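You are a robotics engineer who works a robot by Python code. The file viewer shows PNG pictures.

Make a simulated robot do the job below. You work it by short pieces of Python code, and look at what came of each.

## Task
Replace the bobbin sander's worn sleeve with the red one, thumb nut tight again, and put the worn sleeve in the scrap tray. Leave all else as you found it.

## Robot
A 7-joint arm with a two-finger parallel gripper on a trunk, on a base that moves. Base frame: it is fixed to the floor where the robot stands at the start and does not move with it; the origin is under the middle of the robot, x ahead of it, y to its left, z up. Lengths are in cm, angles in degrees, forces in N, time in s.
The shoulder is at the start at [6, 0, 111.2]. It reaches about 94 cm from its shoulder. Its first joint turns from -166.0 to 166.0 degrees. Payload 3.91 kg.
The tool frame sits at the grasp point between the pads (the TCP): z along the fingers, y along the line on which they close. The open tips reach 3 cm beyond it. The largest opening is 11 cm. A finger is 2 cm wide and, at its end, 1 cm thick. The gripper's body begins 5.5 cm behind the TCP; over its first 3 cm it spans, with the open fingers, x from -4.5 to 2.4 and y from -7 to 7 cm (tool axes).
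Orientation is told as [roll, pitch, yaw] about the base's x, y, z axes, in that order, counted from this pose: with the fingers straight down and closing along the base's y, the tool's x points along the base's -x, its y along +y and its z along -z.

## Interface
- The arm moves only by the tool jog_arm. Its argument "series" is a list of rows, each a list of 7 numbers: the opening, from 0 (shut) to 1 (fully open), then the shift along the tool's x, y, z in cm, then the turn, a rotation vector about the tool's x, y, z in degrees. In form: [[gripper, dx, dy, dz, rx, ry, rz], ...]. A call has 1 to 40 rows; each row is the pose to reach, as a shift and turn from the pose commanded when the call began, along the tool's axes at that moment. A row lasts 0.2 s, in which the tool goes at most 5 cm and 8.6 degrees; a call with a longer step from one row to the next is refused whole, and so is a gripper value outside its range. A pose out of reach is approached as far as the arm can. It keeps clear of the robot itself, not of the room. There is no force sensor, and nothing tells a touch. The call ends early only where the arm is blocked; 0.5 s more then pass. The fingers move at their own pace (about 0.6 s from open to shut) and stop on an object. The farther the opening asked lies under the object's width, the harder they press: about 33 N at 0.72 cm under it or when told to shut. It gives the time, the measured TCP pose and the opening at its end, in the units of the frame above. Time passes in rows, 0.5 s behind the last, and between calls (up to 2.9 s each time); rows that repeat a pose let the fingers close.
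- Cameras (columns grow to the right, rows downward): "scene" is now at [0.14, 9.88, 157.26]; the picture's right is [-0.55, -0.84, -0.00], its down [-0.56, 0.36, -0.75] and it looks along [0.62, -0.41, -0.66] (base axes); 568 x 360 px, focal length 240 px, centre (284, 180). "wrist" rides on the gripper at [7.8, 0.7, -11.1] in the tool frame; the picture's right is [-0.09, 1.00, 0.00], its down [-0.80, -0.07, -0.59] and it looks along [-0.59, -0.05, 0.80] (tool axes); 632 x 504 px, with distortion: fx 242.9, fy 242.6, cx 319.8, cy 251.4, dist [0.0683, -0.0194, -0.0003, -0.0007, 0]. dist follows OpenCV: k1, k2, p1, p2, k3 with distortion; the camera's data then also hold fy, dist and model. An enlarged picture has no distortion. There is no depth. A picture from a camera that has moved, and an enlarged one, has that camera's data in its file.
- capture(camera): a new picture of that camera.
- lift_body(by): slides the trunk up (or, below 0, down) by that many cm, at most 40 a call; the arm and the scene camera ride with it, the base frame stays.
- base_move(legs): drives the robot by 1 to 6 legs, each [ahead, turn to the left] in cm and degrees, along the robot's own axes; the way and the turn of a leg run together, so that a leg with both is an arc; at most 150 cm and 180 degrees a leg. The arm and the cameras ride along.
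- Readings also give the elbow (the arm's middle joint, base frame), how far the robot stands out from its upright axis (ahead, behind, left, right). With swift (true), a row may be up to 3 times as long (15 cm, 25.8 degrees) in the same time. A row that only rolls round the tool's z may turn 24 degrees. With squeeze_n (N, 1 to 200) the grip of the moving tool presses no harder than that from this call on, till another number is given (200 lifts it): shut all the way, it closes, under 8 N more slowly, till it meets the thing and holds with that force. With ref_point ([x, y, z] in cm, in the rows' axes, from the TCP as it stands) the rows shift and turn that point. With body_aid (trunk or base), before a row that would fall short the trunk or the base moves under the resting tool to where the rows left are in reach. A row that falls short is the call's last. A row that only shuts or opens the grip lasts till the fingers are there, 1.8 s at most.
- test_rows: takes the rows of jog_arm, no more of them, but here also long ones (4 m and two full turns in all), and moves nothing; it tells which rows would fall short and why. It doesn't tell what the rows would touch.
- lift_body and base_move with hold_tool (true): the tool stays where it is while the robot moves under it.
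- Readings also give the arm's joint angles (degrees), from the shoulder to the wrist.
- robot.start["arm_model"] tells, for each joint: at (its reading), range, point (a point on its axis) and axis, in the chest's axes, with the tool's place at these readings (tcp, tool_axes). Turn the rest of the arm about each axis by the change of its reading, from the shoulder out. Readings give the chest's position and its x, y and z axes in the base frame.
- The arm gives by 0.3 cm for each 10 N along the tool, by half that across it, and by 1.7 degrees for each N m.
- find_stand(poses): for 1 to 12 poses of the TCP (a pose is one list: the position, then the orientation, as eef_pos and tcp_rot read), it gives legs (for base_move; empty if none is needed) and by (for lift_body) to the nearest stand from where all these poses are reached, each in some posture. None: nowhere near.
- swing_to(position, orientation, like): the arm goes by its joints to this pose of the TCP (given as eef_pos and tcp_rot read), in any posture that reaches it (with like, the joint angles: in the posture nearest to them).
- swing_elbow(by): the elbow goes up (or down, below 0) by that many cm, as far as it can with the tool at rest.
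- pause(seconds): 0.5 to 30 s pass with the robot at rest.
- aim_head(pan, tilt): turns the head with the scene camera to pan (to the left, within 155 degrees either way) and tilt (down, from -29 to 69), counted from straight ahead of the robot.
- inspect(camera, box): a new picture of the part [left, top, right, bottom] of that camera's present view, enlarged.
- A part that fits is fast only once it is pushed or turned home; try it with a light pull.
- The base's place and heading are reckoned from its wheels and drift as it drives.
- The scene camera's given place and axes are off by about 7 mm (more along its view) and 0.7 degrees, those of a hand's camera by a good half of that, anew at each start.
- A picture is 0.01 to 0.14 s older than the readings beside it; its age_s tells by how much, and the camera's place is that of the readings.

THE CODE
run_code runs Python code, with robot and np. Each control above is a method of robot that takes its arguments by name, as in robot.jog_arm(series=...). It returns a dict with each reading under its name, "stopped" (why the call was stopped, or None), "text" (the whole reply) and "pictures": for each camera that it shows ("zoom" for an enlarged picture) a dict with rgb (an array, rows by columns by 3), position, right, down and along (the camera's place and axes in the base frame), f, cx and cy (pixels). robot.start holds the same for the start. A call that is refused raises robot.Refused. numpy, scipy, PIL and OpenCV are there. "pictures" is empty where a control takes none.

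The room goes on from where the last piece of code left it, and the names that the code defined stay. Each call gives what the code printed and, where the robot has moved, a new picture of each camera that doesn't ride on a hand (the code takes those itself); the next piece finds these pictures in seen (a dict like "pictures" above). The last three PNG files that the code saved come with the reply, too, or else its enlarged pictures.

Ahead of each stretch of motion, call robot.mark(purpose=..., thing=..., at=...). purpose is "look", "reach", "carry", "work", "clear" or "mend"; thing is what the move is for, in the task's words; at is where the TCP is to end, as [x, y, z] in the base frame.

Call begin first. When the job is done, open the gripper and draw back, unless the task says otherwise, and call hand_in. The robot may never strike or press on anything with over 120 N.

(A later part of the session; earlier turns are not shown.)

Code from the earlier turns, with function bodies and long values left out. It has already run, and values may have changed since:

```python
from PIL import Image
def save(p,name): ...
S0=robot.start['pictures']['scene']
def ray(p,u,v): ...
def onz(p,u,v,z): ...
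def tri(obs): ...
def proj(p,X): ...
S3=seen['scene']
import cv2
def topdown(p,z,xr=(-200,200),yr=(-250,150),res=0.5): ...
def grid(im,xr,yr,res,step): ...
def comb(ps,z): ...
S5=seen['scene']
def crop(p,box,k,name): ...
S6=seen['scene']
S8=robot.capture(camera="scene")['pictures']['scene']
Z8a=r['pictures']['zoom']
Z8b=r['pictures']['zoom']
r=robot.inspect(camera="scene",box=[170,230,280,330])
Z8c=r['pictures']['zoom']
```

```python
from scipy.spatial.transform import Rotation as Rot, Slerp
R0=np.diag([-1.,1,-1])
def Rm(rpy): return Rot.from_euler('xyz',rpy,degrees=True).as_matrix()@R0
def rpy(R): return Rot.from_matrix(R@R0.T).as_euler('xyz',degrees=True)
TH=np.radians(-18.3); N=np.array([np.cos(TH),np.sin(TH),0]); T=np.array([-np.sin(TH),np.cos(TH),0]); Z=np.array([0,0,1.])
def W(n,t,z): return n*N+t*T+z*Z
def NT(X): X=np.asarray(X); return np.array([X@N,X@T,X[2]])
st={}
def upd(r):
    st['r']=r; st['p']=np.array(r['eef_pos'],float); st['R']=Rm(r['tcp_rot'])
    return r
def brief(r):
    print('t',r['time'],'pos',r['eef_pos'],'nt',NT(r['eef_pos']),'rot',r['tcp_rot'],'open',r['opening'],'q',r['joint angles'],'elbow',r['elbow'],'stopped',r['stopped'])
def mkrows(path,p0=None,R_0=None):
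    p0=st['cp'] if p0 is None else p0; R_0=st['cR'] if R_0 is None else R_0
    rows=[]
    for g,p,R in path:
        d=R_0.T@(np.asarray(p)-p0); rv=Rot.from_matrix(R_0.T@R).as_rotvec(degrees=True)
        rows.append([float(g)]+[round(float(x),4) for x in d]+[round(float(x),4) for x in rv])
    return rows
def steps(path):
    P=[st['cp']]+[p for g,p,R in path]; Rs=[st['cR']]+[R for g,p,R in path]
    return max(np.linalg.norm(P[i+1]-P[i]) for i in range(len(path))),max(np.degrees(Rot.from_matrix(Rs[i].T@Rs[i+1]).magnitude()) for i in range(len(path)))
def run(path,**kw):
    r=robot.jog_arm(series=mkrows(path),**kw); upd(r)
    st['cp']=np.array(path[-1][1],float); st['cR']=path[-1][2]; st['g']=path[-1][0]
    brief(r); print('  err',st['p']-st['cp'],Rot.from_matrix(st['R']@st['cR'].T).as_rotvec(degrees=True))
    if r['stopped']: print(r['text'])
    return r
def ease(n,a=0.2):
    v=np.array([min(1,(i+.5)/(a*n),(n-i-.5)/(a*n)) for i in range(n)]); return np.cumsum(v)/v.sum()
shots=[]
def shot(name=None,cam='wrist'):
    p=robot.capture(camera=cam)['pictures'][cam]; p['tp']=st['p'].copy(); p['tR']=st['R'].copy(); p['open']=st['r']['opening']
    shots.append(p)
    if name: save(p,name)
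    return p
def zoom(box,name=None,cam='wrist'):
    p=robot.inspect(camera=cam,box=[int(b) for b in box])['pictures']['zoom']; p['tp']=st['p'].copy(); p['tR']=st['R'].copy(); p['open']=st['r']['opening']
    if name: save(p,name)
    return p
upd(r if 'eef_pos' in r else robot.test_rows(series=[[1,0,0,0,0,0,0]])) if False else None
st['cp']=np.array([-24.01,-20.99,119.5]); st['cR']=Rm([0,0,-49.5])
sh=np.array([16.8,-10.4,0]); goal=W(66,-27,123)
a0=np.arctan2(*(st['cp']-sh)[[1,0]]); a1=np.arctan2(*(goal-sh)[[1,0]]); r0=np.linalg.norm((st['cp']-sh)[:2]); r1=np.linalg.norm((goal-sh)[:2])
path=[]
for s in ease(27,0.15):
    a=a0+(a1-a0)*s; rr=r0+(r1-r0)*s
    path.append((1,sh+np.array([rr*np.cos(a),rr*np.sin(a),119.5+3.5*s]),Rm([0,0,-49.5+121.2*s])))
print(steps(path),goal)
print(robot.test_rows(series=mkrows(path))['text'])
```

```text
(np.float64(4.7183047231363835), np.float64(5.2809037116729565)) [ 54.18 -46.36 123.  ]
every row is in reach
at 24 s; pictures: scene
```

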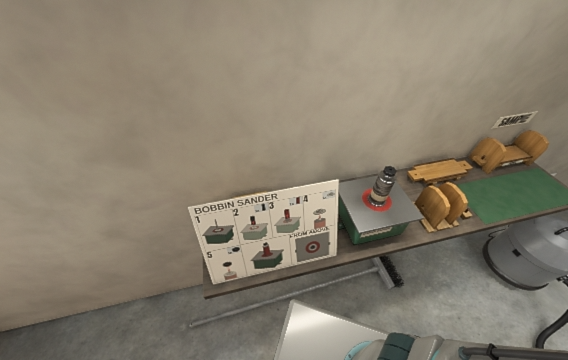

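```python
robot.mark(purpose="reach",thing="thumb nut",at=[52.6,-48.2,105])
r=run(path); print(r['text'])
Wa=shot('a.png')
```

```text
t 29.6 pos [54.41, -46.15, 123.09] nt [ 66.15 -26.73 123.09] rot [0.1, 0.1, 71.8] open 10.98 q [25.8, 25.8, 46.7, 79.0, -18.8, 83.1, -101.0] elbow [24.05, -28.16, 144.28] stopped None
  err [0.23 0.21 0.09] [-0.06  0.13  0.1 ]
time: 29.6
eef_pos: [54.41, -46.15, 123.09]
tcp_rot: [0.1, 0.1, 71.8]
opening: 10.98
joint angles: [25.8, 25.8, 46.7, 79.0, -18.8, 83.1, -101.0]
elbow: [24.05, -28.16, 144.28]
joints allow a turn about the tool's z of: [290.0, -100.0]
trunk travel left (down, up): [-55.7, 5.3]
robot x, y, heading: [13.07, -5.82, -49.3]
stands out: [64.2, 25.6, 26.6, 25.8]
chest position: [12.89, -5.89, 111.08]
chest axes: [[0.6502, -0.7597, 0.0], [0.7597, 0.6502, 0.0001], [-0.0001, -0.0001, 1.0]]
head pan, tilt: [18.0, 48.0]
at 30 s; pictures: scene, a.png
```

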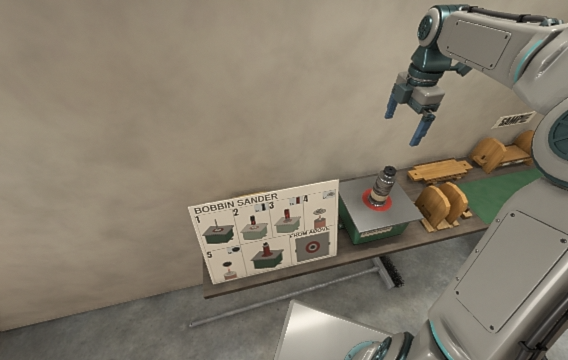

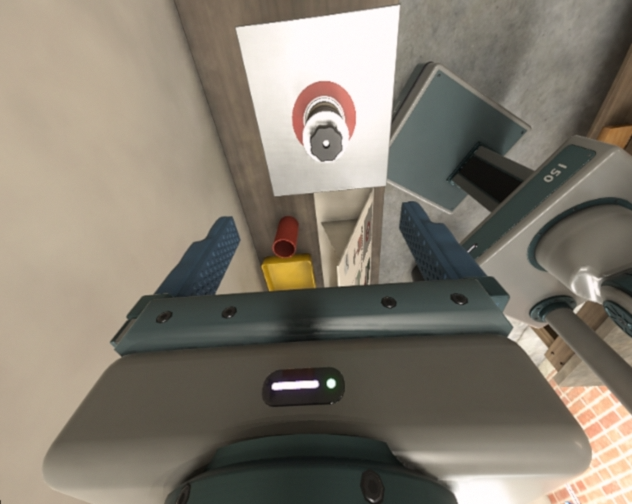

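```python
Za1=zoom([245,190,385,302],'a.png')
Za2=zoom([272,78,378,168],'b.png')
Za3=zoom([225,0,415,200],'c.png')
print({k:v for k,v in Za2.items() if k!='rgb'})
print({k:v for k,v in Wa.items() if k!='rgb'})
```

```text
{'position': array([ 51.25, -53.35, 134.12]), 'right': array([-0.92,  0.39, -0.  ]), 'down': array([0.32, 0.74, 0.59]), 'along': array([ 0.23,  0.54, -0.81]), 'f': 1421.8, 'cx': 285.8, 'cy': 987.4, 'age_s': 0.023, 'tp': array([ 54.41, -46.15, 123.09]), 'tR': array([[-0.31, -0.95, -0.  ],
       [-0.95,  0.31, -0.  ],
       [ 0.  ,  0.  , -1.  ]]), 'open': 10.98}
{'position': array([ 51.25, -53.35, 134.12]), 'right': array([-0.92,  0.39, -0.  ]), 'down': array([0.32, 0.74, 0.59]), 'along': array([ 0.23,  0.54, -0.81]), 'f': 242.9, 'cx': 319.8, 'cy': 251.4, 'fy': 242.6, 'dist': array([ 0.07, -0.02, -0.  , -0.  ,  0.  ]), 'model': 'radial', 'age_s': 0.023, 'tp': array([ 54.41, -46.15, 123.09]), 'tR': array([[-0.31, -0.95, -0.  ],
       [-0.95,  0.31, -0.  ],
       [ 0.  ,  0.  , -1.  ]]), 'open': 10.98}
at 30 s; pictures: a.png, b.png, c.png
```

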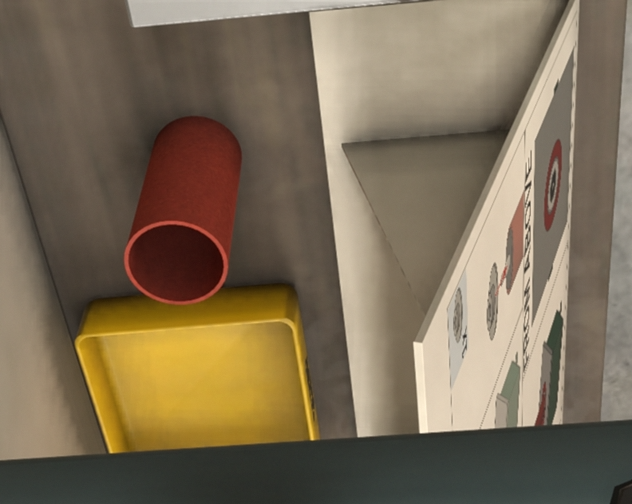

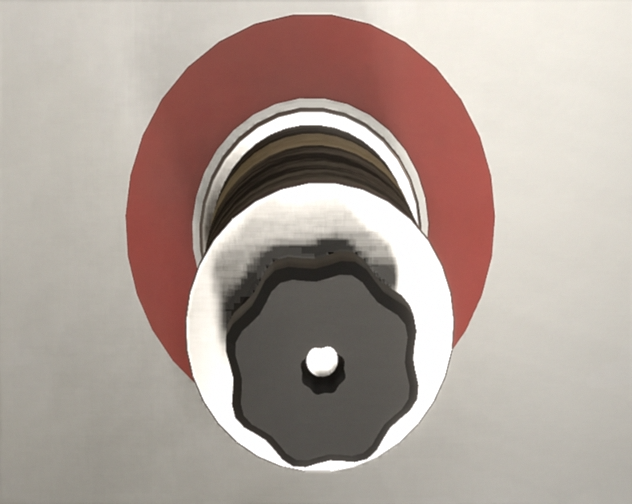

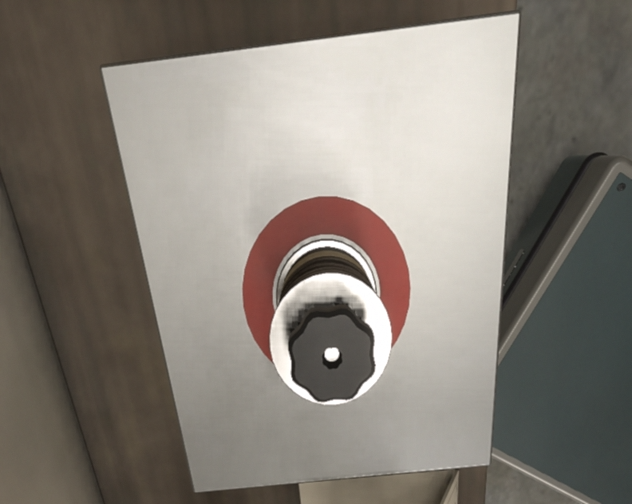

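```python
for n,obs in [('FL',[(Z8b,186,291),(Za3,490,464)]),('FR',[(Z8b,431,238),(Za3,519,13)]),('nut',[(Z8b,305,53),(Za2,323,369)]),('ring',[(Z8b,253,170),(Za2,310,218)]),('cardTR',[(Z8b,107,93),(Za1,419,343)]),]:
    X,res=tri(obs); print(n,X,NT(X),res)
for z in (91,92,93):
    C=[onz(Za3,*uv,z) for uv in [(102,67),(519,13),(490,464),(195,491)]]
    print(z,[NT(c) for c in C],NT(np.mean(C,0)))
for z in (78,79,80): print(z,'sleeve base',NT(onz(Za1,197,155,z)),'wall',NT(onz(Za1,0,110,z)),NT(onz(Za1,70,330,z)),'card base',NT(onz(Za1,310,15,z)),NT(onz(Za1,357,435,z)),'front',NT(onz(Za1,620,20,z)))
for z in (86,88,90): print(z,'sleeve top',NT(onz(Za1,177,262,z)),np.linalg.norm(onz(Za1,125,262,z)-onz(Za1,229,262,z)))
for z in (82,83,84): print(z,'tray',NT(onz(Za1,76,338,z)),NT(onz(Za1,297,319,z)),NT(onz(Z8a,160,201,z)),NT(onz(Z8a,373,160,z)))
Zs=zoom([340,60,460,230],'a.png',cam='scene')
Zs2=zoom([345,155,425,220],'b.png',cam='scene')
```

```text
FL [ 46.61 -33.61  91.49] [ 54.8  -17.28  91.49] [0.21 0.21]
FR [ 39.68 -55.    91.03] [ 54.94 -39.76  91.03] [0.26 0.26]
nut [ 52.88 -47.32 106.06] [ 65.06 -28.32 106.06] [0.27 0.27]
ring [ 52.79 -47.69  90.92] [ 65.09 -28.71  90.92] [0.25 0.25]
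cardTR [ 57.53 -31.29 106.46] [ 64.44 -11.64 106.46] [0.33 0.33]
91 [array([ 75.74, -39.36,  91.  ]), array([ 55.13, -39.58,  91.  ]), array([ 54.84, -16.94,  91.  ]), array([ 75.48, -16.71,  91.  ])] [ 65.3  -28.15  91.  ]
92 [array([ 75.5 , -39.25,  92.  ]), array([ 55.37, -39.46,  92.  ]), array([ 55.09, -17.35,  92.  ]), array([ 75.24, -17.12,  92.  ])] [ 65.3  -28.29  92.  ]
93 [array([ 75.26, -39.14,  93.  ]), array([ 55.6 , -39.34,  93.  ]), array([ 55.33, -17.75,  93.  ]), array([ 75.01, -17.53,  93.  ])] [ 65.3  -28.44  93.  ]
78 sleeve base [76.38 -2.98 78.  ] wall [87.13 -6.85 78.  ] [86.83  9.42 78.  ] card base [ 68.9  -11.06  78.  ] [68.7  20.59 78.  ] front [52.18 -9.36 78.  ]
79 sleeve base [76.18 -3.54 79.  ] wall [86.74 -7.35 79.  ] [86.45  8.63 79.  ] card base [ 68.84 -11.48  79.  ] [68.64 19.61 79.  ] front [52.42 -9.81 79.  ]
80 sleeve base [75.99 -4.1  80.  ] wall [86.35 -7.84 80.  ] [86.07  7.85 80.  ] card base [ 68.77 -11.9   80.  ] [68.58 18.63 80.  ] front [ 52.65 -10.26  80.  ]
86 sleeve top [76.95 -1.01 86.  ] 5.611896687148705
88 sleeve top [76.47 -2.41 88.  ] 5.378650773302115
90 sleeve top [75.99 -3.8  90.  ] 5.145404859455539
82 tray [85.08  6.94 82.  ] [71.37  6.6  82.  ] [83.99 20.12 82.  ] [84.21  5.97 82.  ]
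83 tray [84.71  6.14 83.  ] [71.26  5.81 83.  ] [83.18 20.03 83.  ] [83.4   6.07 83.  ]
84 tray [84.33  5.35 84.  ] [71.14  5.02 84.  ] [82.37 19.94 84.  ] [82.58  6.17 84.  ]
at 30 s; pictures: a.png, b.png
```

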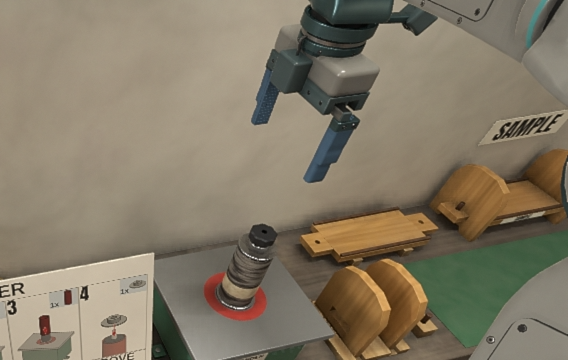

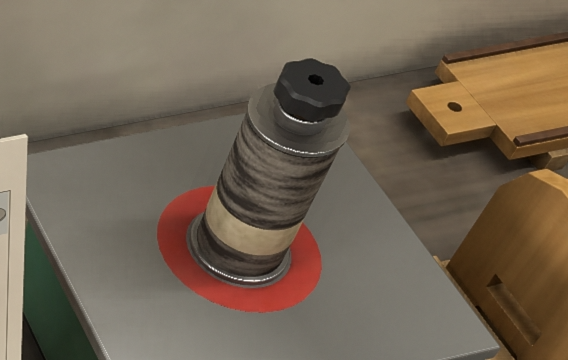

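```python
def rect(p,c,z,half=4,res=0.0125):
    # top view, up=+x, left=+y
    xr=(c[0]-half,c[0]+half);yr=(c[1]-half,c[1]+half)
    return topdown(p,z,xr,yr,res),xr,yr
def showrect(p,c,z,name,half=4,res=0.0125,step=1,circ=()):
    im,xr,yr=rect(p,c,z,half,res)
    im=np.ascontiguousarray(im)
    m=int(half/res)
    for R_ in circ: cv2.circle(im,(m,m),int(round(R_/res)),(0,255,0),1)
    cv2.drawMarker(im,(m,m),(255,0,0),0,20,1)
    Image.fromarray(im).save(name)
c=onz(Za2,323,369,106.0);print(c)
showrect(Za2,c,106.0,'a.png',circ=(1.7,1.9))
c=onz(Za2,320,328,102.5);print(c)
showrect(Za2,c,102.5,'b.png',circ=(2.8,))
```

```text
[ 53.14 -47.21 106.  ]
[ 53.13 -47.21 102.5 ]
at 30 s; pictures: a.png, b.png
```

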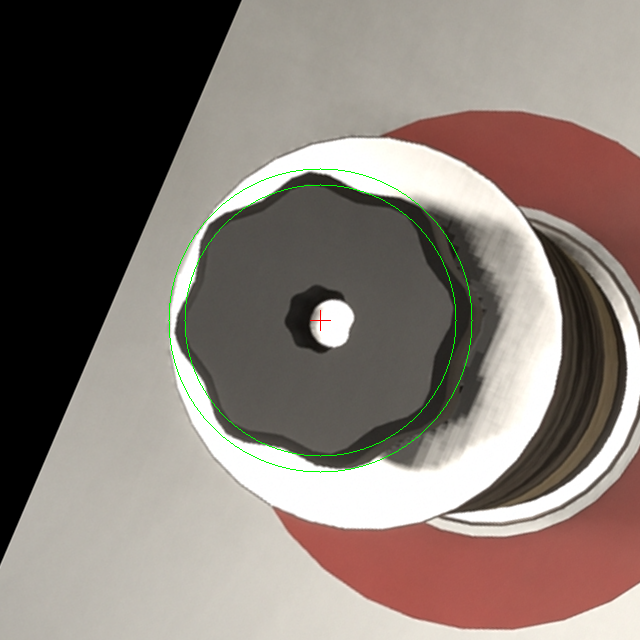

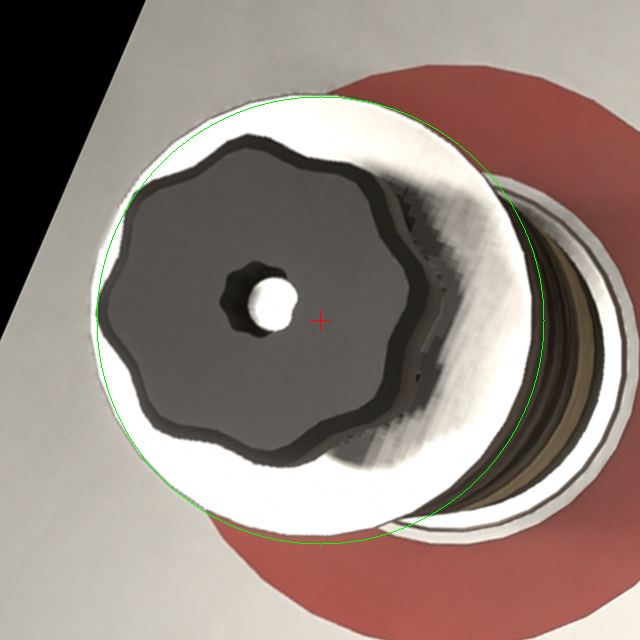

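```python
st['yaw']=71.7
def seg(p1,yaw1=None,g1=None,n=None,vmax=4.0,wmax=8.0,a=0.2,p0=None,yaw0=None,g0=None):
    p0=st['cp'] if p0 is None else np.asarray(p0,float); yaw0=st['yaw'] if yaw0 is None else yaw0; g0=st['g'] if g0 is None else g0
    p1=np.asarray(p1,float); yaw1=yaw0 if yaw1 is None else yaw1; g1=g0 if g1 is None else g1
    if n is None: n=max(2,int(np.ceil(max(np.linalg.norm(p1-p0)/vmax,abs(yaw1-yaw0)/wmax)/(1-a))))
    return [(g0+(g1-g0)*s,p0+(p1-p0)*s,yaw0+(yaw1-yaw0)*s) for s in ease(n,a)]
def go(yp,test=False,**kw):
    # yp: list of (g,pos,yaw), fingers straight down
    rows=[]
    for g,p,y in yp:
        d=st['cR'].T@(np.asarray(p)-st['cp'])
        rows.append([round(float(min(1,max(0,g))),4)]+[round(float(x),4) for x in d]+[0,0,round(float(-(y-st['yaw'])),4)])
    if test: print(robot.test_rows(series=rows)['text']); return
    r=robot.jog_arm(series=rows,**kw); upd(r)
    st['cp']=np.array(yp[-1][1],float); st['yaw']=yp[-1][2]; st['cR']=Rm([0,0,st['yaw']]); st['g']=yp[-1][0]
    brief(r); print('  err',st['p']-st['cp'],Rot.from_matrix(st['R']@st['cR'].T).as_rotvec(degrees=True))
    if r['stopped'] or 'short' in r['text']: print(r['text'])
    return r
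st['cp']=np.array([54.39,-46.17,123.07])
go(seg([53.1,-47.3,117],-63.5,0.85,a=0.12))
Wb=shot('a.png')
def zat(X,half,name=None,cam='wrist',p=None):
    p=shots[-1] if p is None else p
    u,v=proj(p,X); asp=(504/632 if cam=='wrist' else 360/568)
    H,Wd=p['rgb'].shape[:2]
    u=np.clip(u,half,Wd-half); v=np.clip(v,half*asp,H-half*asp)
    return zoom([u-half,v-half*asp,u+half,v+half*asp],name,cam)
Zb=zat([53.1,-47.3,102],70,'b.png')
Zb3=zat([53.1,-47.3,93],140,'c.png')
```

```text
t 33.9 pos [52.94, -47.26, 116.96] nt [ 65.1  -28.25 116.96] rot [0.1, 0.3, -63.8] open 9.36 q [9.4, 22.1, 17.8, 87.5, -6.9, 71.6, 23.6] elbow [26.93, -24.6, 145.1] stopped None
  err [-0.16  0.04 -0.04] [ 0.31  0.04 -0.3 ]
at 34 s; pictures: scene, a.png, b.png, c.png
```

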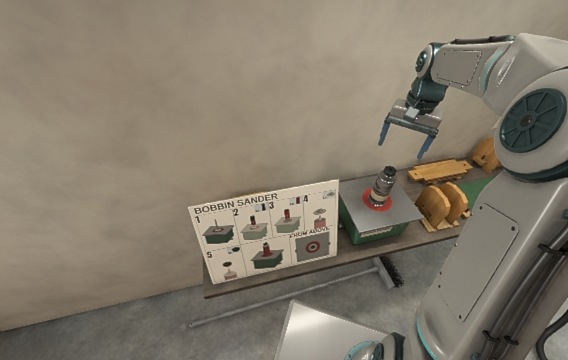

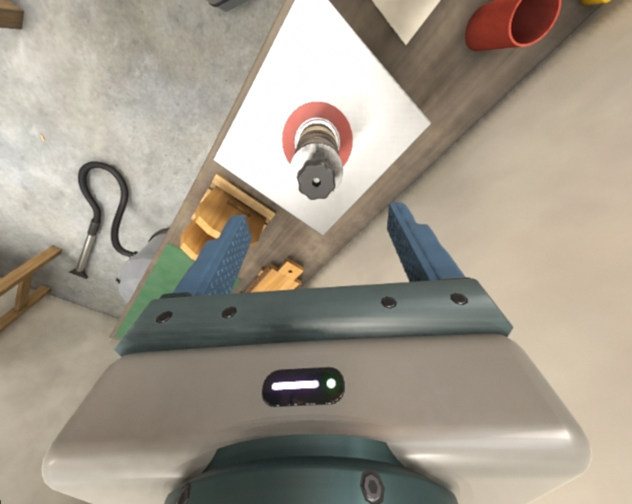

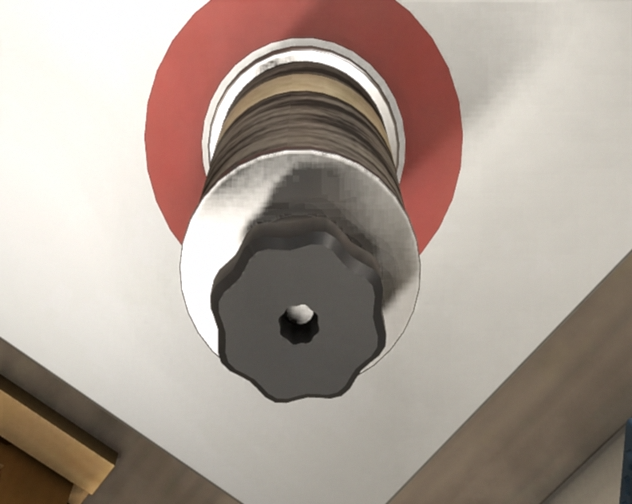

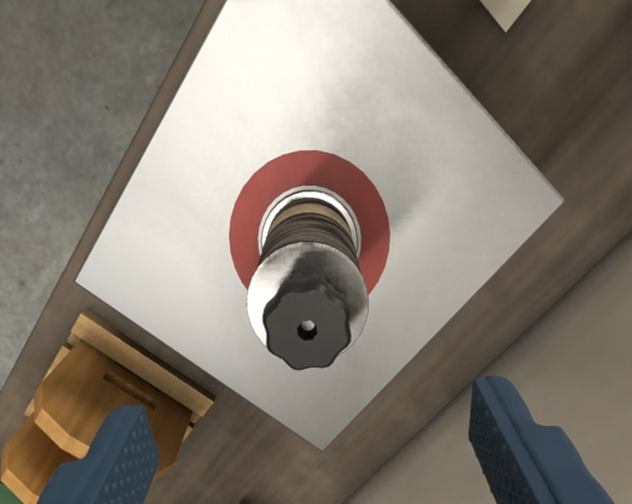

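```python
Zb4=zoom([440,0,620,144],'a.png')
go(seg([53.1,-47.3,111.5],-198.5,0.65,a=0.12))
Wc=shot()
Zc=zat([53.1,-47.3,102],80,'b.png')
Zc3=zat([53.1,-47.3,93],170,'c.png')
```

```text
t 38.5 pos [52.99, -47.4, 111.42] nt [ 65.19 -28.36 111.42] rot [0.0, -0.2, 161.5] open 7.2 q [-7.6, 23.8, -5.1, 93.2, 2.3, 63.3, 150.8] elbow [30.09, -23.28, 144.3] stopped None
  err [-0.11 -0.1  -0.08] [0.06 0.19 0.  ]
at 39 s; pictures: scene, a.png, b.png, c.png
```

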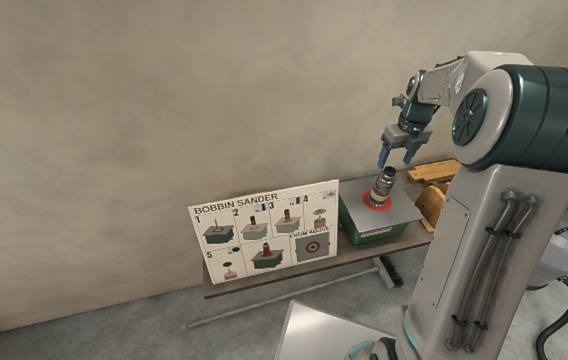

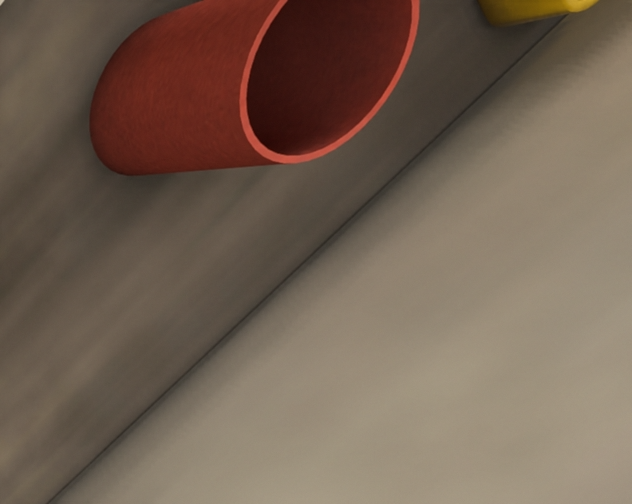

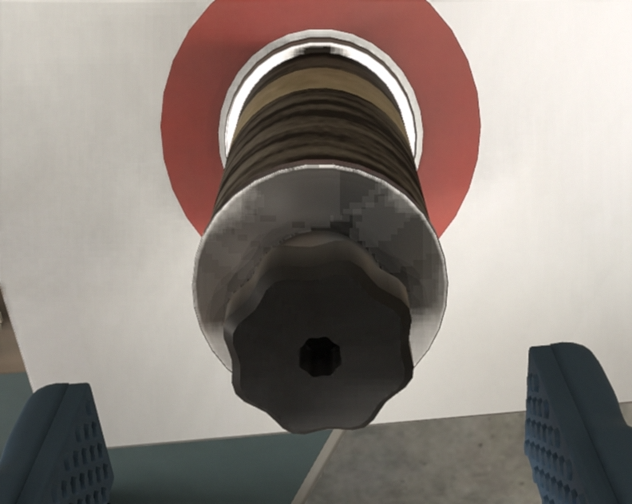

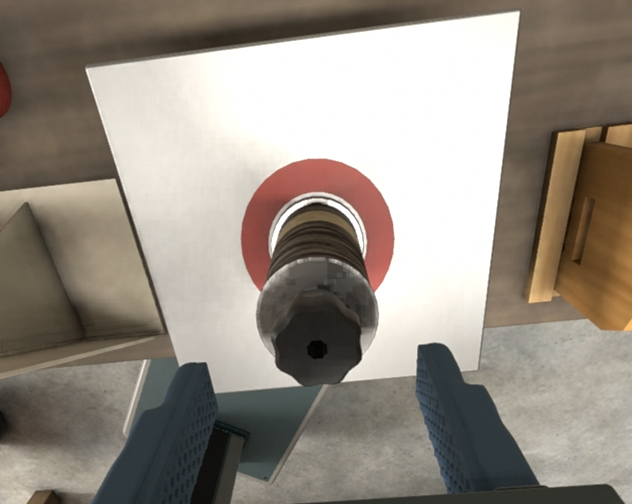

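```python
from scipy.optimize import least_squares
def corr(p,d):
    q=dict(p); R=p['tR']; Q=R@Rot.from_rotvec(d[3:6],degrees=True).as_matrix()@R.T
    q['position']=p['position']+R@d[:3]
    for k in('right','down','along'): q[k]=Q@p[k]
    return q
obs={'BR':[(Za3,102,67),(Zb3,322,449),(Zc3,519,12)],
'FR':[(Za3,519,13),(Zb3,76,281),(Zc3,478,370)],
'BL':[(Za3,195,491),(Zb3,563,200),(Zc3,87,68)],
'nut':[(Za2,324,371),(Zb,299,324),(Zc,320,357)],
'cardb':[(Za1,310,13),(Zb3,506,32),(Zc3,116,179)]}
for k,o in obs.items(): X,res=tri(o); print(k,X,res)
names=list(obs)
def fun(x):
    d=x[:6]; out=list(d[:3]/0.3)+list(d[3:]/0.35)
    for i,k in enumerate(names):
        X=x[6+3*i:9+3*i]
        for p,u,v in obs[k]:
            q=corr(p,d); e=(proj(q,X)-[u,v])/p['f']*np.linalg.norm(X-q['position'])
            out+=list(e/0.05)
    return np.array(out)
x0=np.r_[np.zeros(6),np.concatenate([tri(obs[k])[0] for k in names])]
s=least_squares(fun,x0); D=s.x[:6]; print('D',D,'rms',np.sqrt(np.mean(s.fun[6:]**2))*0.05)
sd=np.sqrt(np.diag(np.linalg.inv(s.jac.T@s.jac))); print(sd[:6])
for i,k in enumerate(names): print(k,s.x[6+3*i:9+3*i],NT(s.x[6+3*i:9+3*i]),sd[6+3*i:9+3*i])
# finger tips in tool frame
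for p,uvs in [(Zc,[(91,384),(529,347),(548,346)]),(Zb3,[(143,406),(476,379)])]:
    for dd in (np.zeros(6),D):
        q=corr(p,dd)
        for uv in uvs:
            o,d=ray(q,*uv); o=p['tR'].T@(o-p['tp']); d=p['tR'].T@d
            print(p['open'],uv,'at z=3',o+d*(3-o[2])/d[2],'at x=1',o+d*(1-o[0])/d[0])
```

```text
BR [ 59.04 -60.8   92.04] [0.34 0.18 0.21]
FR [ 40.13 -54.73  92.33] [0.17 0.15 0.15]
BL [ 65.63 -39.97  92.36] [0.29 0.22 0.09]
nut [ 52.91 -47.35 106.84] [0.17 0.2  0.06]
cardb [ 61.28 -32.94  79.85] [0.26 0.21 0.05]
D [ 0.66  0.24 -0.09 -0.07 -0.39  0.59] rms 0.054331280349390845
[0.1  0.06 0.3  0.06 0.1  0.33]
BR [ 59.13 -61.57  90.46] [ 75.47 -39.89  90.46] [0.1  0.1  0.39]
FR [ 39.38 -55.    90.77] [ 54.66 -39.85  90.77] [0.1  0.1  0.37]
BL [ 66.4  -39.67  90.37] [ 75.5  -16.81  90.37] [0.1 0.1 0.4]
nut [ 52.81 -47.38 105.57] [ 65.02 -28.4  105.57] [0.03 0.03 0.35]
cardb [ 61.77 -32.34  77.67] [ 68.8  -11.31  77.67] [0.1  0.1  0.43]
7.2 (91, 384) at z=3 [ 0.55 -3.79  3.  ] at x=1 [ 1.   -3.51  2.1 ]
7.2 (529, 347) at z=3 [0.59 3.33 3.  ] at x=1 [1.   3.17 2.19]
7.2 (548, 346) at z=3 [0.59 3.63 3.  ] at x=1 [1.   3.45 2.17]
7.2 (91, 384) at z=3 [ 1.09 -3.65  3.  ] at x=1 [ 1.   -3.71  3.18]
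7.2 (529, 347) at z=3 [1.06 3.54 3.  ] at x=1 [1.   3.56 3.12]
7.2 (548, 346) at z=3 [1.05 3.85 3.  ] at x=1 [1.   3.86 3.09]
9.36 (143, 406) at z=3 [ 0.82 -4.72  3.  ] at x=1 [ 1.   -4.58  2.65]
9.36 (476, 379) at z=3 [0.88 4.52 3.  ] at x=1 [1.   4.45 2.75]
9.36 (143, 406) at z=3 [ 1.38 -4.58  3.  ] at x=1 [ 1.   -4.88  3.74]
9.36 (476, 379) at z=3 [1.33 4.74 3.  ] at x=1 [1.   4.92 3.65]
at 39 s; pictures: none, as the robot has not moved
```

```python
np.set_printoptions(precision=3,suppress=True)
for p in [Wa,Za2,Wb,Zb,Zb3,Wc,Zc,Zc3]:
    print(p['tR'].T@(p['position']-p['tp']),p['tR'].T@p['right'],p['tR'].T@p['along'],p['f'],p['cx'],p['cy'])
r=robot.capture(camera='wrist'); print(r.keys())
crop(Zb3,(60,340,560,504),2.4,'a.png')
crop(Zc,(0,300,632,504),1.9,'b.png')
```

```text
[  7.846   0.772 -11.015] [-0.086  0.996  0.002] [-0.591 -0.053  0.805] 242.9 319.8 251.4
[  7.846   0.772 -11.015] [-0.086  0.996  0.002] [-0.591 -0.053  0.805] 1421.8 285.8 987.4
[  7.866   0.752 -10.978] [-0.084  0.996  0.002] [-0.593 -0.052  0.804] 242.9 319.8 251.4
[  7.866   0.752 -10.978] [-0.084  0.996  0.002] [-0.593 -0.052  0.804] 1103.8 314.7 636.0
[  7.866   0.752 -10.978] [-0.084  0.996  0.002] [-0.593 -0.052  0.804] 559.1 315.1 488.5
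[  7.643   0.646 -11.167] [-0.086  0.996  0.001] [-0.591 -0.052  0.805] 242.9 319.8 251.4
[  7.643   0.646 -11.167] [-0.086  0.996  0.001] [-0.591 -0.052  0.805] 966.2 322.8 531.3
[  7.643   0.646 -11.167] [-0.086  0.996  0.001] [-0.591 -0.052  0.805] 464.3 318.6 433.5
dict_keys(['stopped', 'text', 'taken', 'pictures'])
at 39 s; pictures: a.png, b.png
```

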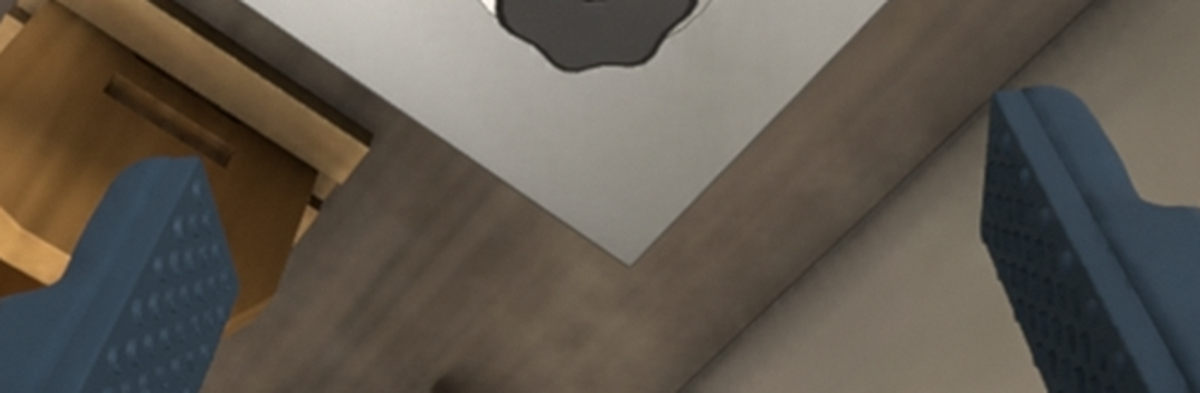

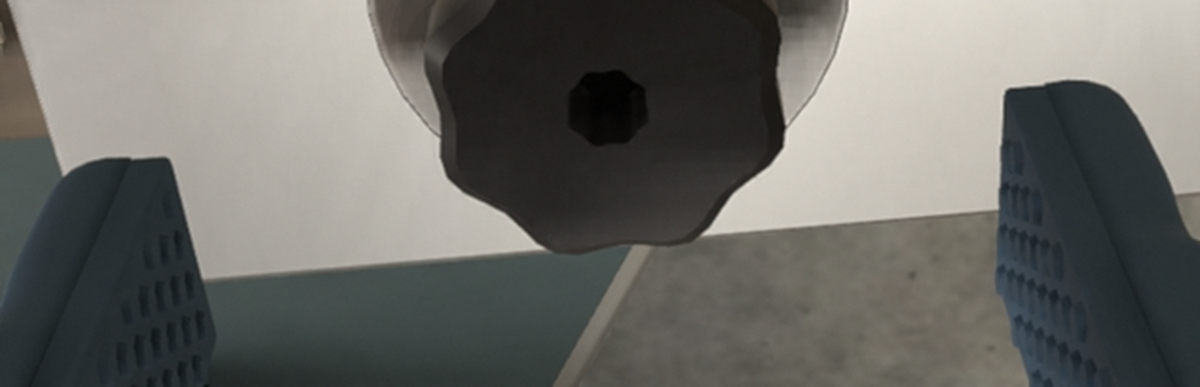

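```python
M0p=np.array([7.8,0.72,-11.07])
M0R=np.mean([np.stack([p['tR'].T@p[k] for k in('right','down','along')],1) for p in (Wa,Wb,Wc)],0); M0R=Rot.from_matrix(M0R).as_matrix()
def campose(p): return np.stack([p['right'],p['down'],p['along']],1)
def toolfromcam(p):
    R=Rot.from_matrix(campose(p)).as_matrix()@M0R.T; return p['position']-R@M0p,R
def mk(p,tp,tR,d):
    q=dict(p); C=tR@Rot.from_rotvec(d[3:6],degrees=True).as_matrix()@M0R
    q['position']=tp+tR@(M0p+d[:3]); q['right'],q['down'],q['along']=C.T; return q
views={'a':(Wa,[54.39,-46.17,123.07],71.7),'b':(Wb,[53.1,-47.3,117],-63.5),'c':(Wc,[53.1,-47.3,111.5],-198.5)}
vof={id(Za1):'a',id(Za2):'a',id(Za3):'a',id(Zb):'b',id(Zb3):'b',id(Zb4):'b',id(Zc):'c',id(Zc3):'c'}
fing=[(Zb3,475,378.3,1,1),(Zb3,468.3,438,-1,1),(Zb3,143,405.8,1,-1),(Zb3,160,461,-1,-1),(Zc,529.5,347.9,1,1),(Zc,524.2,452.6,-1,1),(Zc,90,382.6,1,-1),(Zc,113.7,479,-1,-1)]
vk=list(views)
def unpack(x):
    d=x[:6];off=x[6:9];w=x[9];gap=x[10];P={}
    for i,k in enumerate(vk):
        e=x[11+6*i:17+6*i]; P[k]=(np.array(views[k][1])+off+e[:3],Rot.from_rotvec(e[3:],degrees=True).as_matrix()@Rm([0,0,views[k][2]]),e)
    return d,off,w,gap,P,x[11+6*len(vk):].reshape(-1,3)
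def fun(x):
    d,off,w,gap,P,Xs=unpack(x); out=list(d[:3]/0.4)+list(d[3:]/0.4)+list(off/0.15)+[(w-1)/0.2,gap/0.1]
    for k in vk:
        tp,tR,e=P[k]; p=views[k][0]; cp_,cR_=toolfromcam(p)
        out+=list(e[:3]/0.07)+list(e[3:]/0.25)+list((tp-p['tp'])/0.08)+list((tp-cp_)/0.08)+list(Rot.from_matrix(tR@p['tR'].T).as_rotvec(degrees=True)/0.15)+list(Rot.from_matrix(tR@cR_.T).as_rotvec(degrees=True)/0.15)
    for X,k in zip(Xs,names):
        for p,u,v in obs[k]:
            q=mk(p,*P[vof[id(p)]][:2],d); out+=list((proj(q,X)-[u,v])/1.2)
    for p,u,v,sx,sy in fing:
        q=mk(p,np.zeros(3),np.eye(3),d); out+=list((proj(q,[sx*w,sy*(p['open']/2+gap),3])-[u,v])/2.5)
    return np.array(out)
x0=np.r_[np.zeros(9),1,0,np.zeros(18),s.x[6:]]
s2=least_squares(fun,x0); D,off,w,gap,P,Xs=unpack(s2.x); sd=np.sqrt(np.diag(np.linalg.inv(s2.jac.T@s2.jac)))
print('D',D,sd[:6],'off',off,sd[6:9],'w',w,gap,'chi',np.sqrt(np.mean(s2.fun**2))); print(s2.fun[-16:]*2.5)
for k in vk: print(k,P[k][0],P[k][2])
for X,k in zip(Xs,names): print(k,X,NT(X))
print(sd[-15:])
```

```text
D [ 0.349  0.146 -0.311 -0.083  0.045 -0.077] [0.12  0.049 0.145 0.084 0.183 0.236] off [-0.099  0.009 -0.037] [0.049 0.049 0.049] w 0.976533146648123 0.027497037447585915 chi 0.4056013517597066
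[-1.143  1.358  0.118  1.349  0.327 -0.801  0.163  0.357  0.379  0.464
  0.926 -1.768 -0.236 -0.493  0.966  1.137]
a [ 54.357 -46.181 123.037] [ 0.066 -0.019  0.004 -0.053  0.118  0.057]
b [ 52.958 -47.246 116.938] [-0.044  0.046 -0.025  0.208  0.047 -0.218]
c [ 52.957 -47.316 111.475] [-0.044 -0.025  0.012  0.021  0.119 -0.006]
BR [ 59.322 -61.491  90.677] [ 75.63  -39.754  90.677]
FR [ 39.505 -55.167  90.958] [ 54.829 -39.973  90.958]
BL [ 66.283 -39.582  90.731] [ 75.36  -16.768  90.731]
nut [ 52.86  -47.404 106.118] [ 65.071 -28.409 106.118]
cardb [ 61.694 -32.151  77.441] [ 68.669 -11.153  77.441]
[0.099 0.16  0.378 0.15  0.108 0.338 0.155 0.117 0.381 0.039 0.038 0.109
 0.147 0.223 0.749]
at 39 s; pictures: none, as the robot has not moved
```

```python
AX=np.array([52.86,-47.40]); OFF=np.array([-0.12,0.0,-0.04])
def C(x,y,z): return np.array([x,y,z])-OFF
robot.mark(purpose="reach",thing="thumb nut",at=[52.86,-47.4,107])
p=seg(C(*AX,107.0),None,0.48,n=4)
p+=[(0,p[-1][1],p[-1][2])]
go(p)
Wd=shot()
Zd=zat([*AX,104],90,'a.png')
Zs3=zoom([345,140,425,220],'b.png',cam='scene')
```

```text
t 40.2 pos [52.78, -47.5, 106.95] nt [ 65.025 -28.525 106.95 ] rot [0.1, -0.3, 161.5] open 3.48 q [-7.6, 26.5, -5.3, 96.9, 2.8, 56.9, 150.3] elbow [31.44, -24.25, 143.6] stopped None
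  err [-0.2  -0.1  -0.09] [0.    0.316 0.   ]
at 40 s; pictures: scene, a.png, b.png
```

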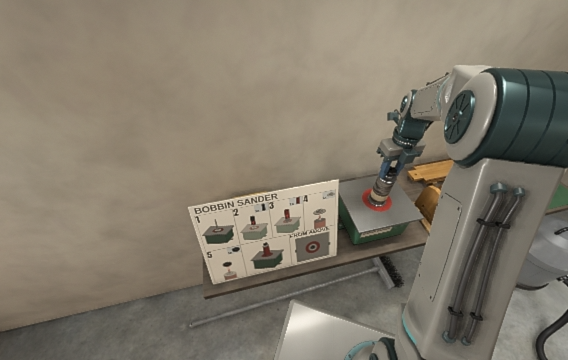

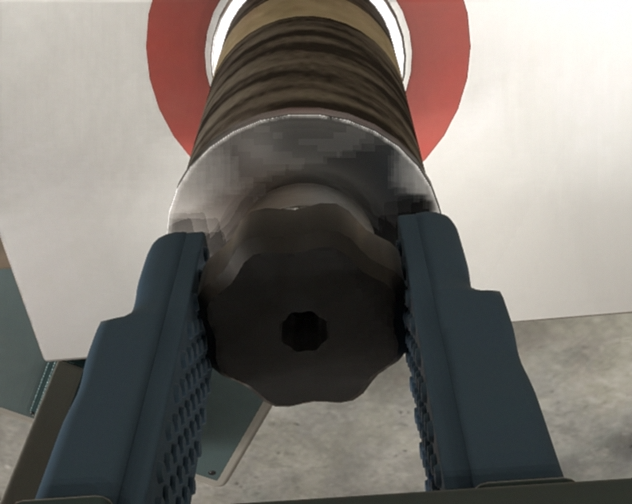

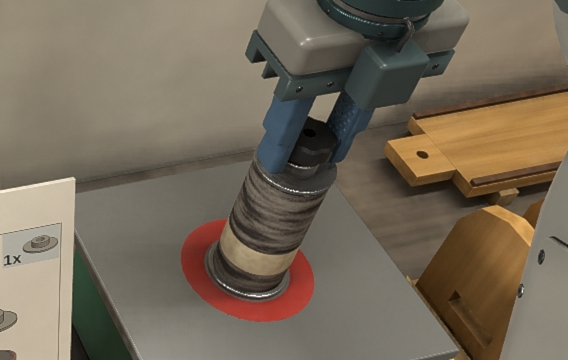

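```python
def tcam(p): return mk(p,np.zeros(3),np.eye(3),D)
def intool(p,u,v,z):
    o,d=ray(tcam(p),u,v); return o+d*(z-o[2])/d[2]
print(intool(Zd,304,330,0.88))
robot.mark(purpose="work",thing="thumb nut",at=[52.86,-47.4,107])
go(seg(st['cp'],-153.5,0,n=5))
We=shot()
Ze=zat([*AX,104],90,'a.png')
Zs4=zoom([345,140,425,220],'b.png',cam='scene')
```

```text
[ 0.04  -0.011  0.88 ]
t 41.6 pos [52.77, -47.45, 106.94] nt [ 65.    -28.481 106.94 ] rot [0.0, -0.1, -153.1] open 3.48 q [-1.2, 26.5, 3.3, 96.8, -2.0, 56.9, 109.0] elbow [30.24, -25.55, 143.51] stopped None
  err [-0.21 -0.05 -0.1 ] [-0.045  0.089  0.4  ]
at 42 s; pictures: scene, a.png, b.png
```

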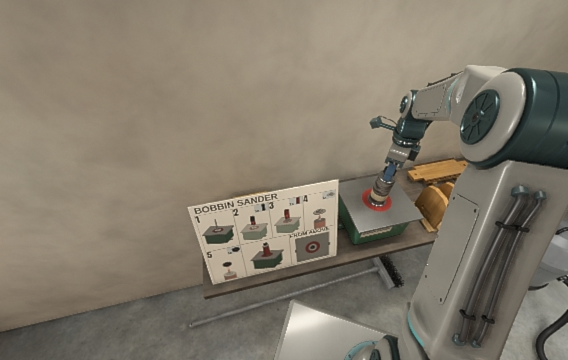

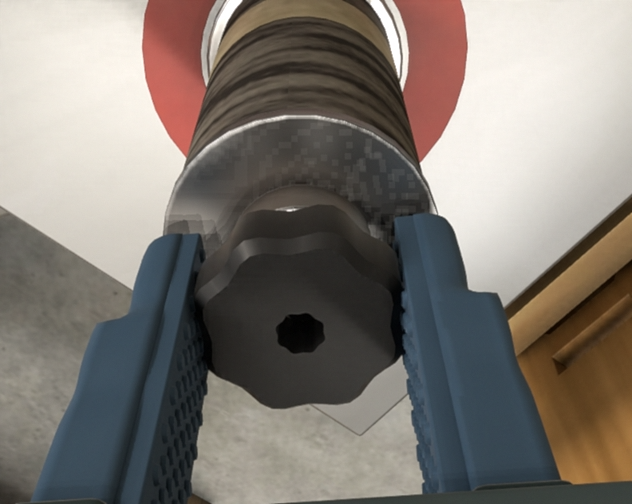

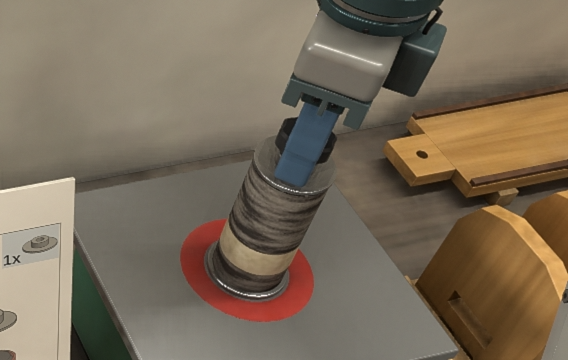

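```python
p=seg(st['cp']+[0,0,0.15],116.5,0,wmax=22,a=0.12)
try:
    go(p,test=True)
except robot.Refused as e: print('ref',e)
print(len(p))
```

```text
every row is in reach
14
at 42 s; pictures: scene
```

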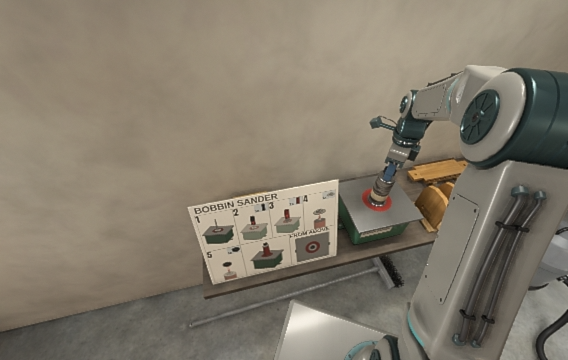

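```python
try:
    go(p)
except robot.Refused as e:
    print('ref',e)
    p=seg(st['cp'],116.5,0,wmax=22,a=0.12); go(p)
Wf=shot()
Zf=zat([*AX,104],90,'a.png')
Zs5=zoom([345,140,425,220],'b.png',cam='scene')
```

```text
t 44.7 pos [52.87, -47.32, 106.95] nt [ 65.054 -28.326 106.95 ] rot [-0.1, -0.1, 116.7] open 3.48 q [39.3, 42.4, 64.4, 96.9, -40.9, 67.9, -130.3] elbow [20.8, -37.3, 138.25] stopped None
  err [-0.11  0.08 -0.24] [ 0.134 -0.045  0.2  ]
at 45 s; pictures: scene, a.png, b.png
```

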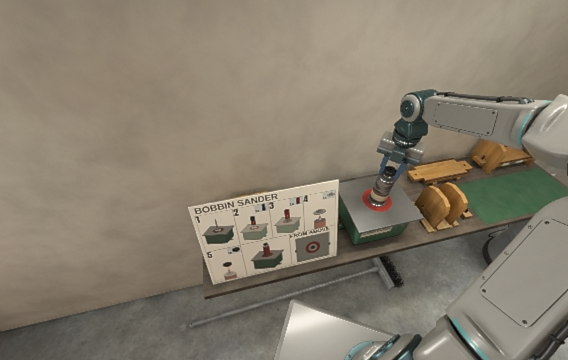

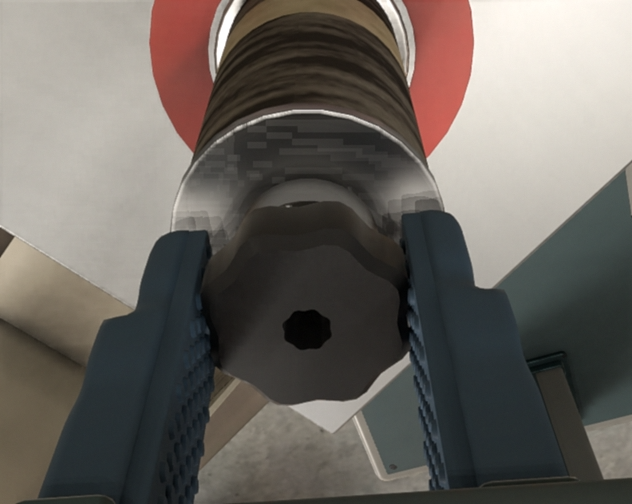

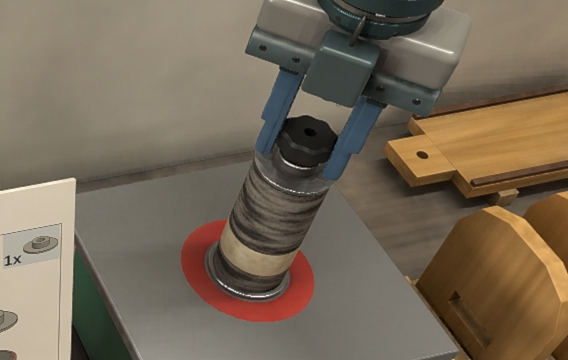

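```python
print(st['r']['text'])
Zs6=zoom([360,155,415,190],'a.png',cam='scene')
def side(ps,box,k,name):
    ims=[Image.fromarray(np.asarray(p['rgb']).astype(np.uint8)).crop(box).resize((int((box[2]-box[0])*k),int((box[3]-box[1])*k)),Image.LANCZOS) for p in ps]
    o=Image.new('RGB',(sum(i.width for i in ims),ims[0].height)); x=0
    for i in ims: o.paste(i,(x,0)); x+=i.width
    o.save(name)
def reproj(p,ref):
    # same-centre reprojection of p into ref's intrinsics
    H=np.array([[ref['f'],0,ref['cx']],[0,ref['f'],ref['cy']],[0,0,1]])@campose(ref).T@campose(p)@np.linalg.inv(np.array([[p['f'],0,p['cx']],[0,p['f'],p['cy']],[0,0,1]]))
    q=dict(ref); q['rgb']=cv2.warpPerspective(np.asarray(p['rgb']).astype(np.uint8),H,ref['rgb'].shape[1::-1],flags=cv2.INTER_CUBIC); return q
side([reproj(Zs2,Zs5),Zs3,Zs5],(250,100,350,220),4,'b.png')
print(intool(Zf,307,329,0.88))
```

```text
time: 44.7
eef_pos: [52.87, -47.32, 106.95]
tcp_rot: [-0.1, -0.1, 116.7]
opening: 3.48
joint angles: [39.3, 42.4, 64.4, 96.9, -40.9, 67.9, -130.3]
elbow: [20.8, -37.3, 138.25]
joints allow a turn about the tool's z of: [360.0, -60.0]
trunk travel left (down, up): [-55.7, 5.3]
robot x, y, heading: [13.06, -5.81, -49.3]
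stands out: [67.6, 25.6, 26.6, 25.8]
chest position: [12.99, -5.84, 111.21]
chest axes: [[0.6501, -0.7598, -0.0001], [0.7598, 0.6501, -0.0003], [0.0003, 0.0001, 1.0]]
head pan, tilt: [18.0, 48.0]
[ 0.031 -0.019  0.88 ]
at 45 s; pictures: a.png, b.png
```

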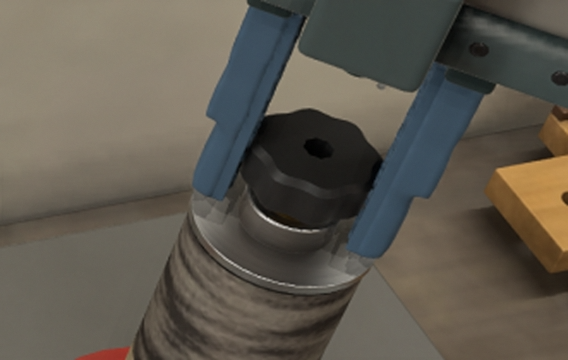

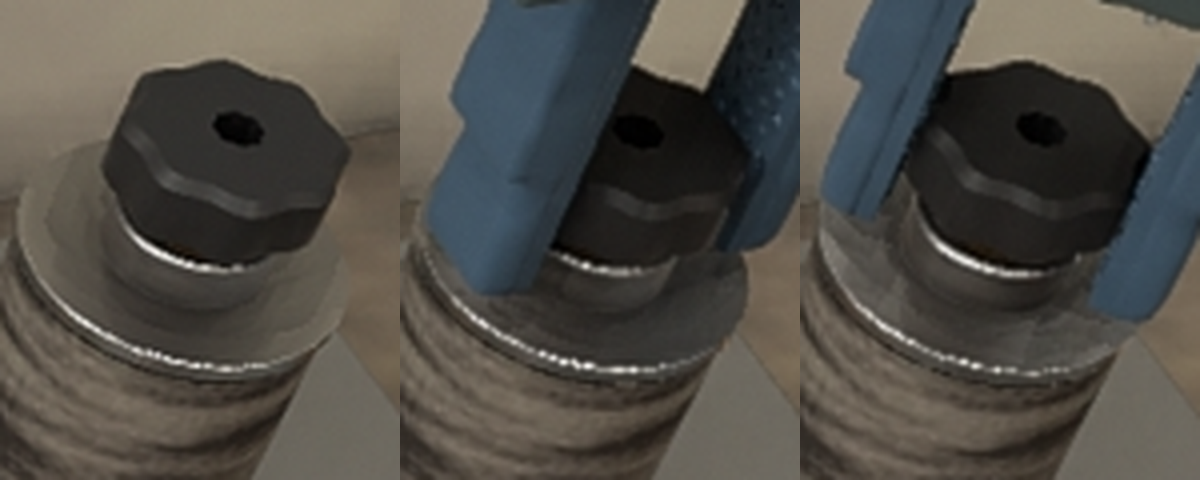

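```python
def nutpix(name=None):
    return zoom([360,155,415,190],name,cam='scene')
Y0,Y1=-198.5,161.5
go(seg(st['cp'],Y1,0,n=3))
Zn=[Zs6,nutpix()]
def rewind(z,yaw,g=0.46):
    pos=C(*AX,z)
    p=[(g,st['cp'],st['yaw'])]
    p+=seg(pos,yaw,g,g0=g,wmax=23.5,a=0.1)
    p+=[(0,pos,yaw)]
    return go(p)
rewind(107.1,Y0)
Zn.append(nutpix())
go(seg(C(*AX,107.45),Y1,0,wmax=23,a=0.1))
Zn.append(nutpix())
side(Zn[1:],(180,60,440,320),1.6,'a.png')
shot(); Zg=zat([*AX,104],90,'b.png')
```

```text
t 45.6 pos [52.76, -47.48, 107.17] nt [ 65.    -28.512 107.17 ] rot [0.0, -0.2, 161.7] open 3.48 q [42.7, 48.9, 73.4, 96.8, -49.0, 73.2, -169.7] elbow [19.77, -39.74, 135.48] stopped None
  err [-0.22 -0.08 -0.02] [0.063 0.19  0.2  ]
t 51.0 pos [52.84, -47.43, 107.11] nt [ 65.06 -28.44 107.11] rot [0.1, -0.2, 161.4] open 3.48 q [-9.0, 26.6, -7.0, 96.8, 3.5, 56.9, 150.0] elbow [31.72, -23.98, 143.82] stopped None
  err [-0.14 -0.03 -0.03] [-0.031  0.221 -0.1  ]
t 55.0 pos [52.81, -47.5, 107.18] nt [ 65.054 -28.516 107.18 ] rot [0.3, -0.1, 161.9] open 3.48 q [42.4, 48.1, 72.6, 96.7, -48.2, 72.6, -170.5] elbow [19.54, -39.42, 135.95] stopped None
  err [-0.17 -0.1  -0.31] [-0.253  0.189  0.4  ]
at 55 s; pictures: scene, a.png, b.png
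```

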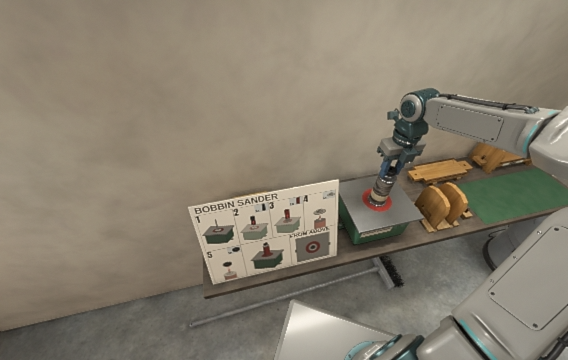

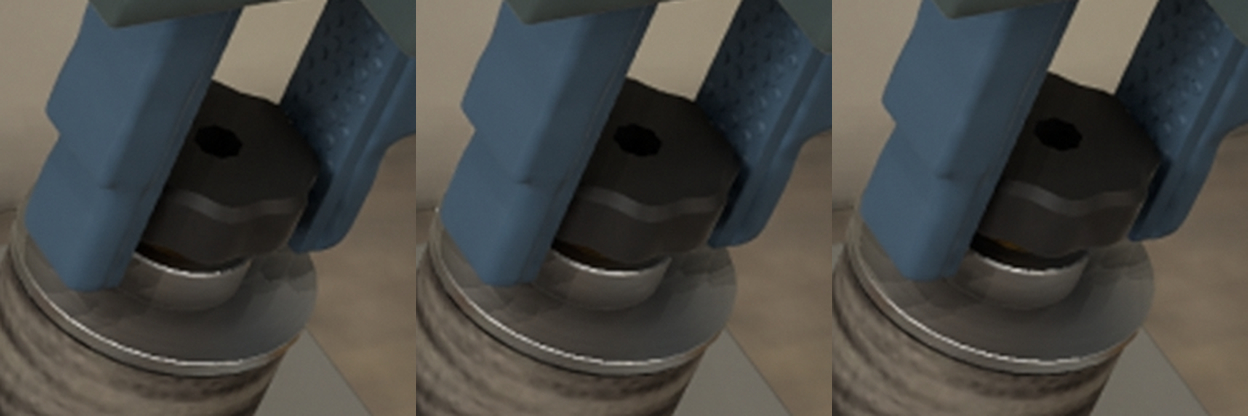

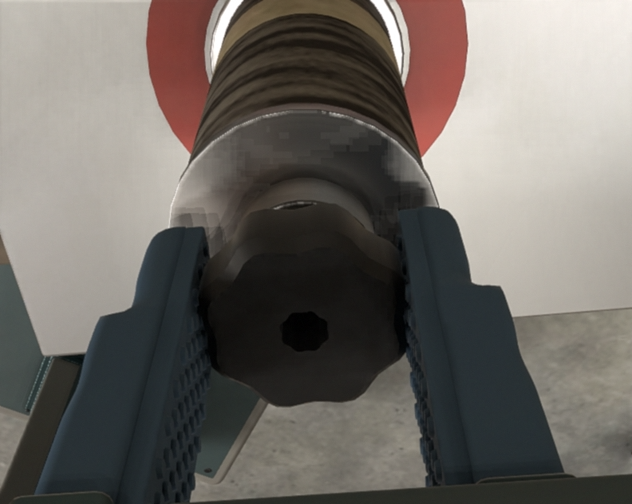

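```python
def hole(p):
    im=np.asarray(p['rgb']).astype(float).mean(-1)
    sub=cv2.GaussianBlur(im,(0,0),1.5)[110:175,298:350]
    m=sub<sub.min()+0.4*(np.median(sub)-sub.min())
    n,l,stt,cen=cv2.connectedComponentsWithStats(m.astype(np.uint8)); i=1+np.argmax(stt[1:,4]); return cen[i]+[298,110]
rewind(107.25,Y0)
Zn.append(nutpix())
go(seg(C(*AX,107.65),Y1,0,wmax=23,a=0.1))
Zn.append(nutpix())
side(Zn[-3:],(180,60,440,320),1.6,'a.png')
print([hole(z) for z in Zn],Zn[0]['f'])
```

```text
t 60.3 pos [52.89, -47.46, 107.2] nt [ 65.117 -28.453 107.2  ] rot [-0.2, 0.0, 161.5] open 3.48 q [-8.7, 26.6, -6.7, 96.4, 3.7, 57.3, 149.7] elbow [31.87, -23.91, 143.48] stopped None
  err [-0.09 -0.06 -0.09] [ 0.19  -0.063 -0.   ]
t 64.3 pos [52.88, -47.62, 107.3] nt [ 65.158 -28.608 107.3  ] rot [-0.2, 0.1, 161.7] open 3.48 q [42.6, 48.0, 72.8, 96.6, -47.9, 72.7, -170.6] elbow [19.24, -39.29, 135.89] stopped None
  err [-0.1  -0.22 -0.39] [ 0.158 -0.158  0.2  ]
[array([316.527, 148.218]), array([315.623, 148.135]), array([317.841, 147.332]), array([320.579, 143.579]), array([319.677, 143.164]), array([322.634, 140.558])] 2463.8
at 64 s; pictures: scene, a.png
```

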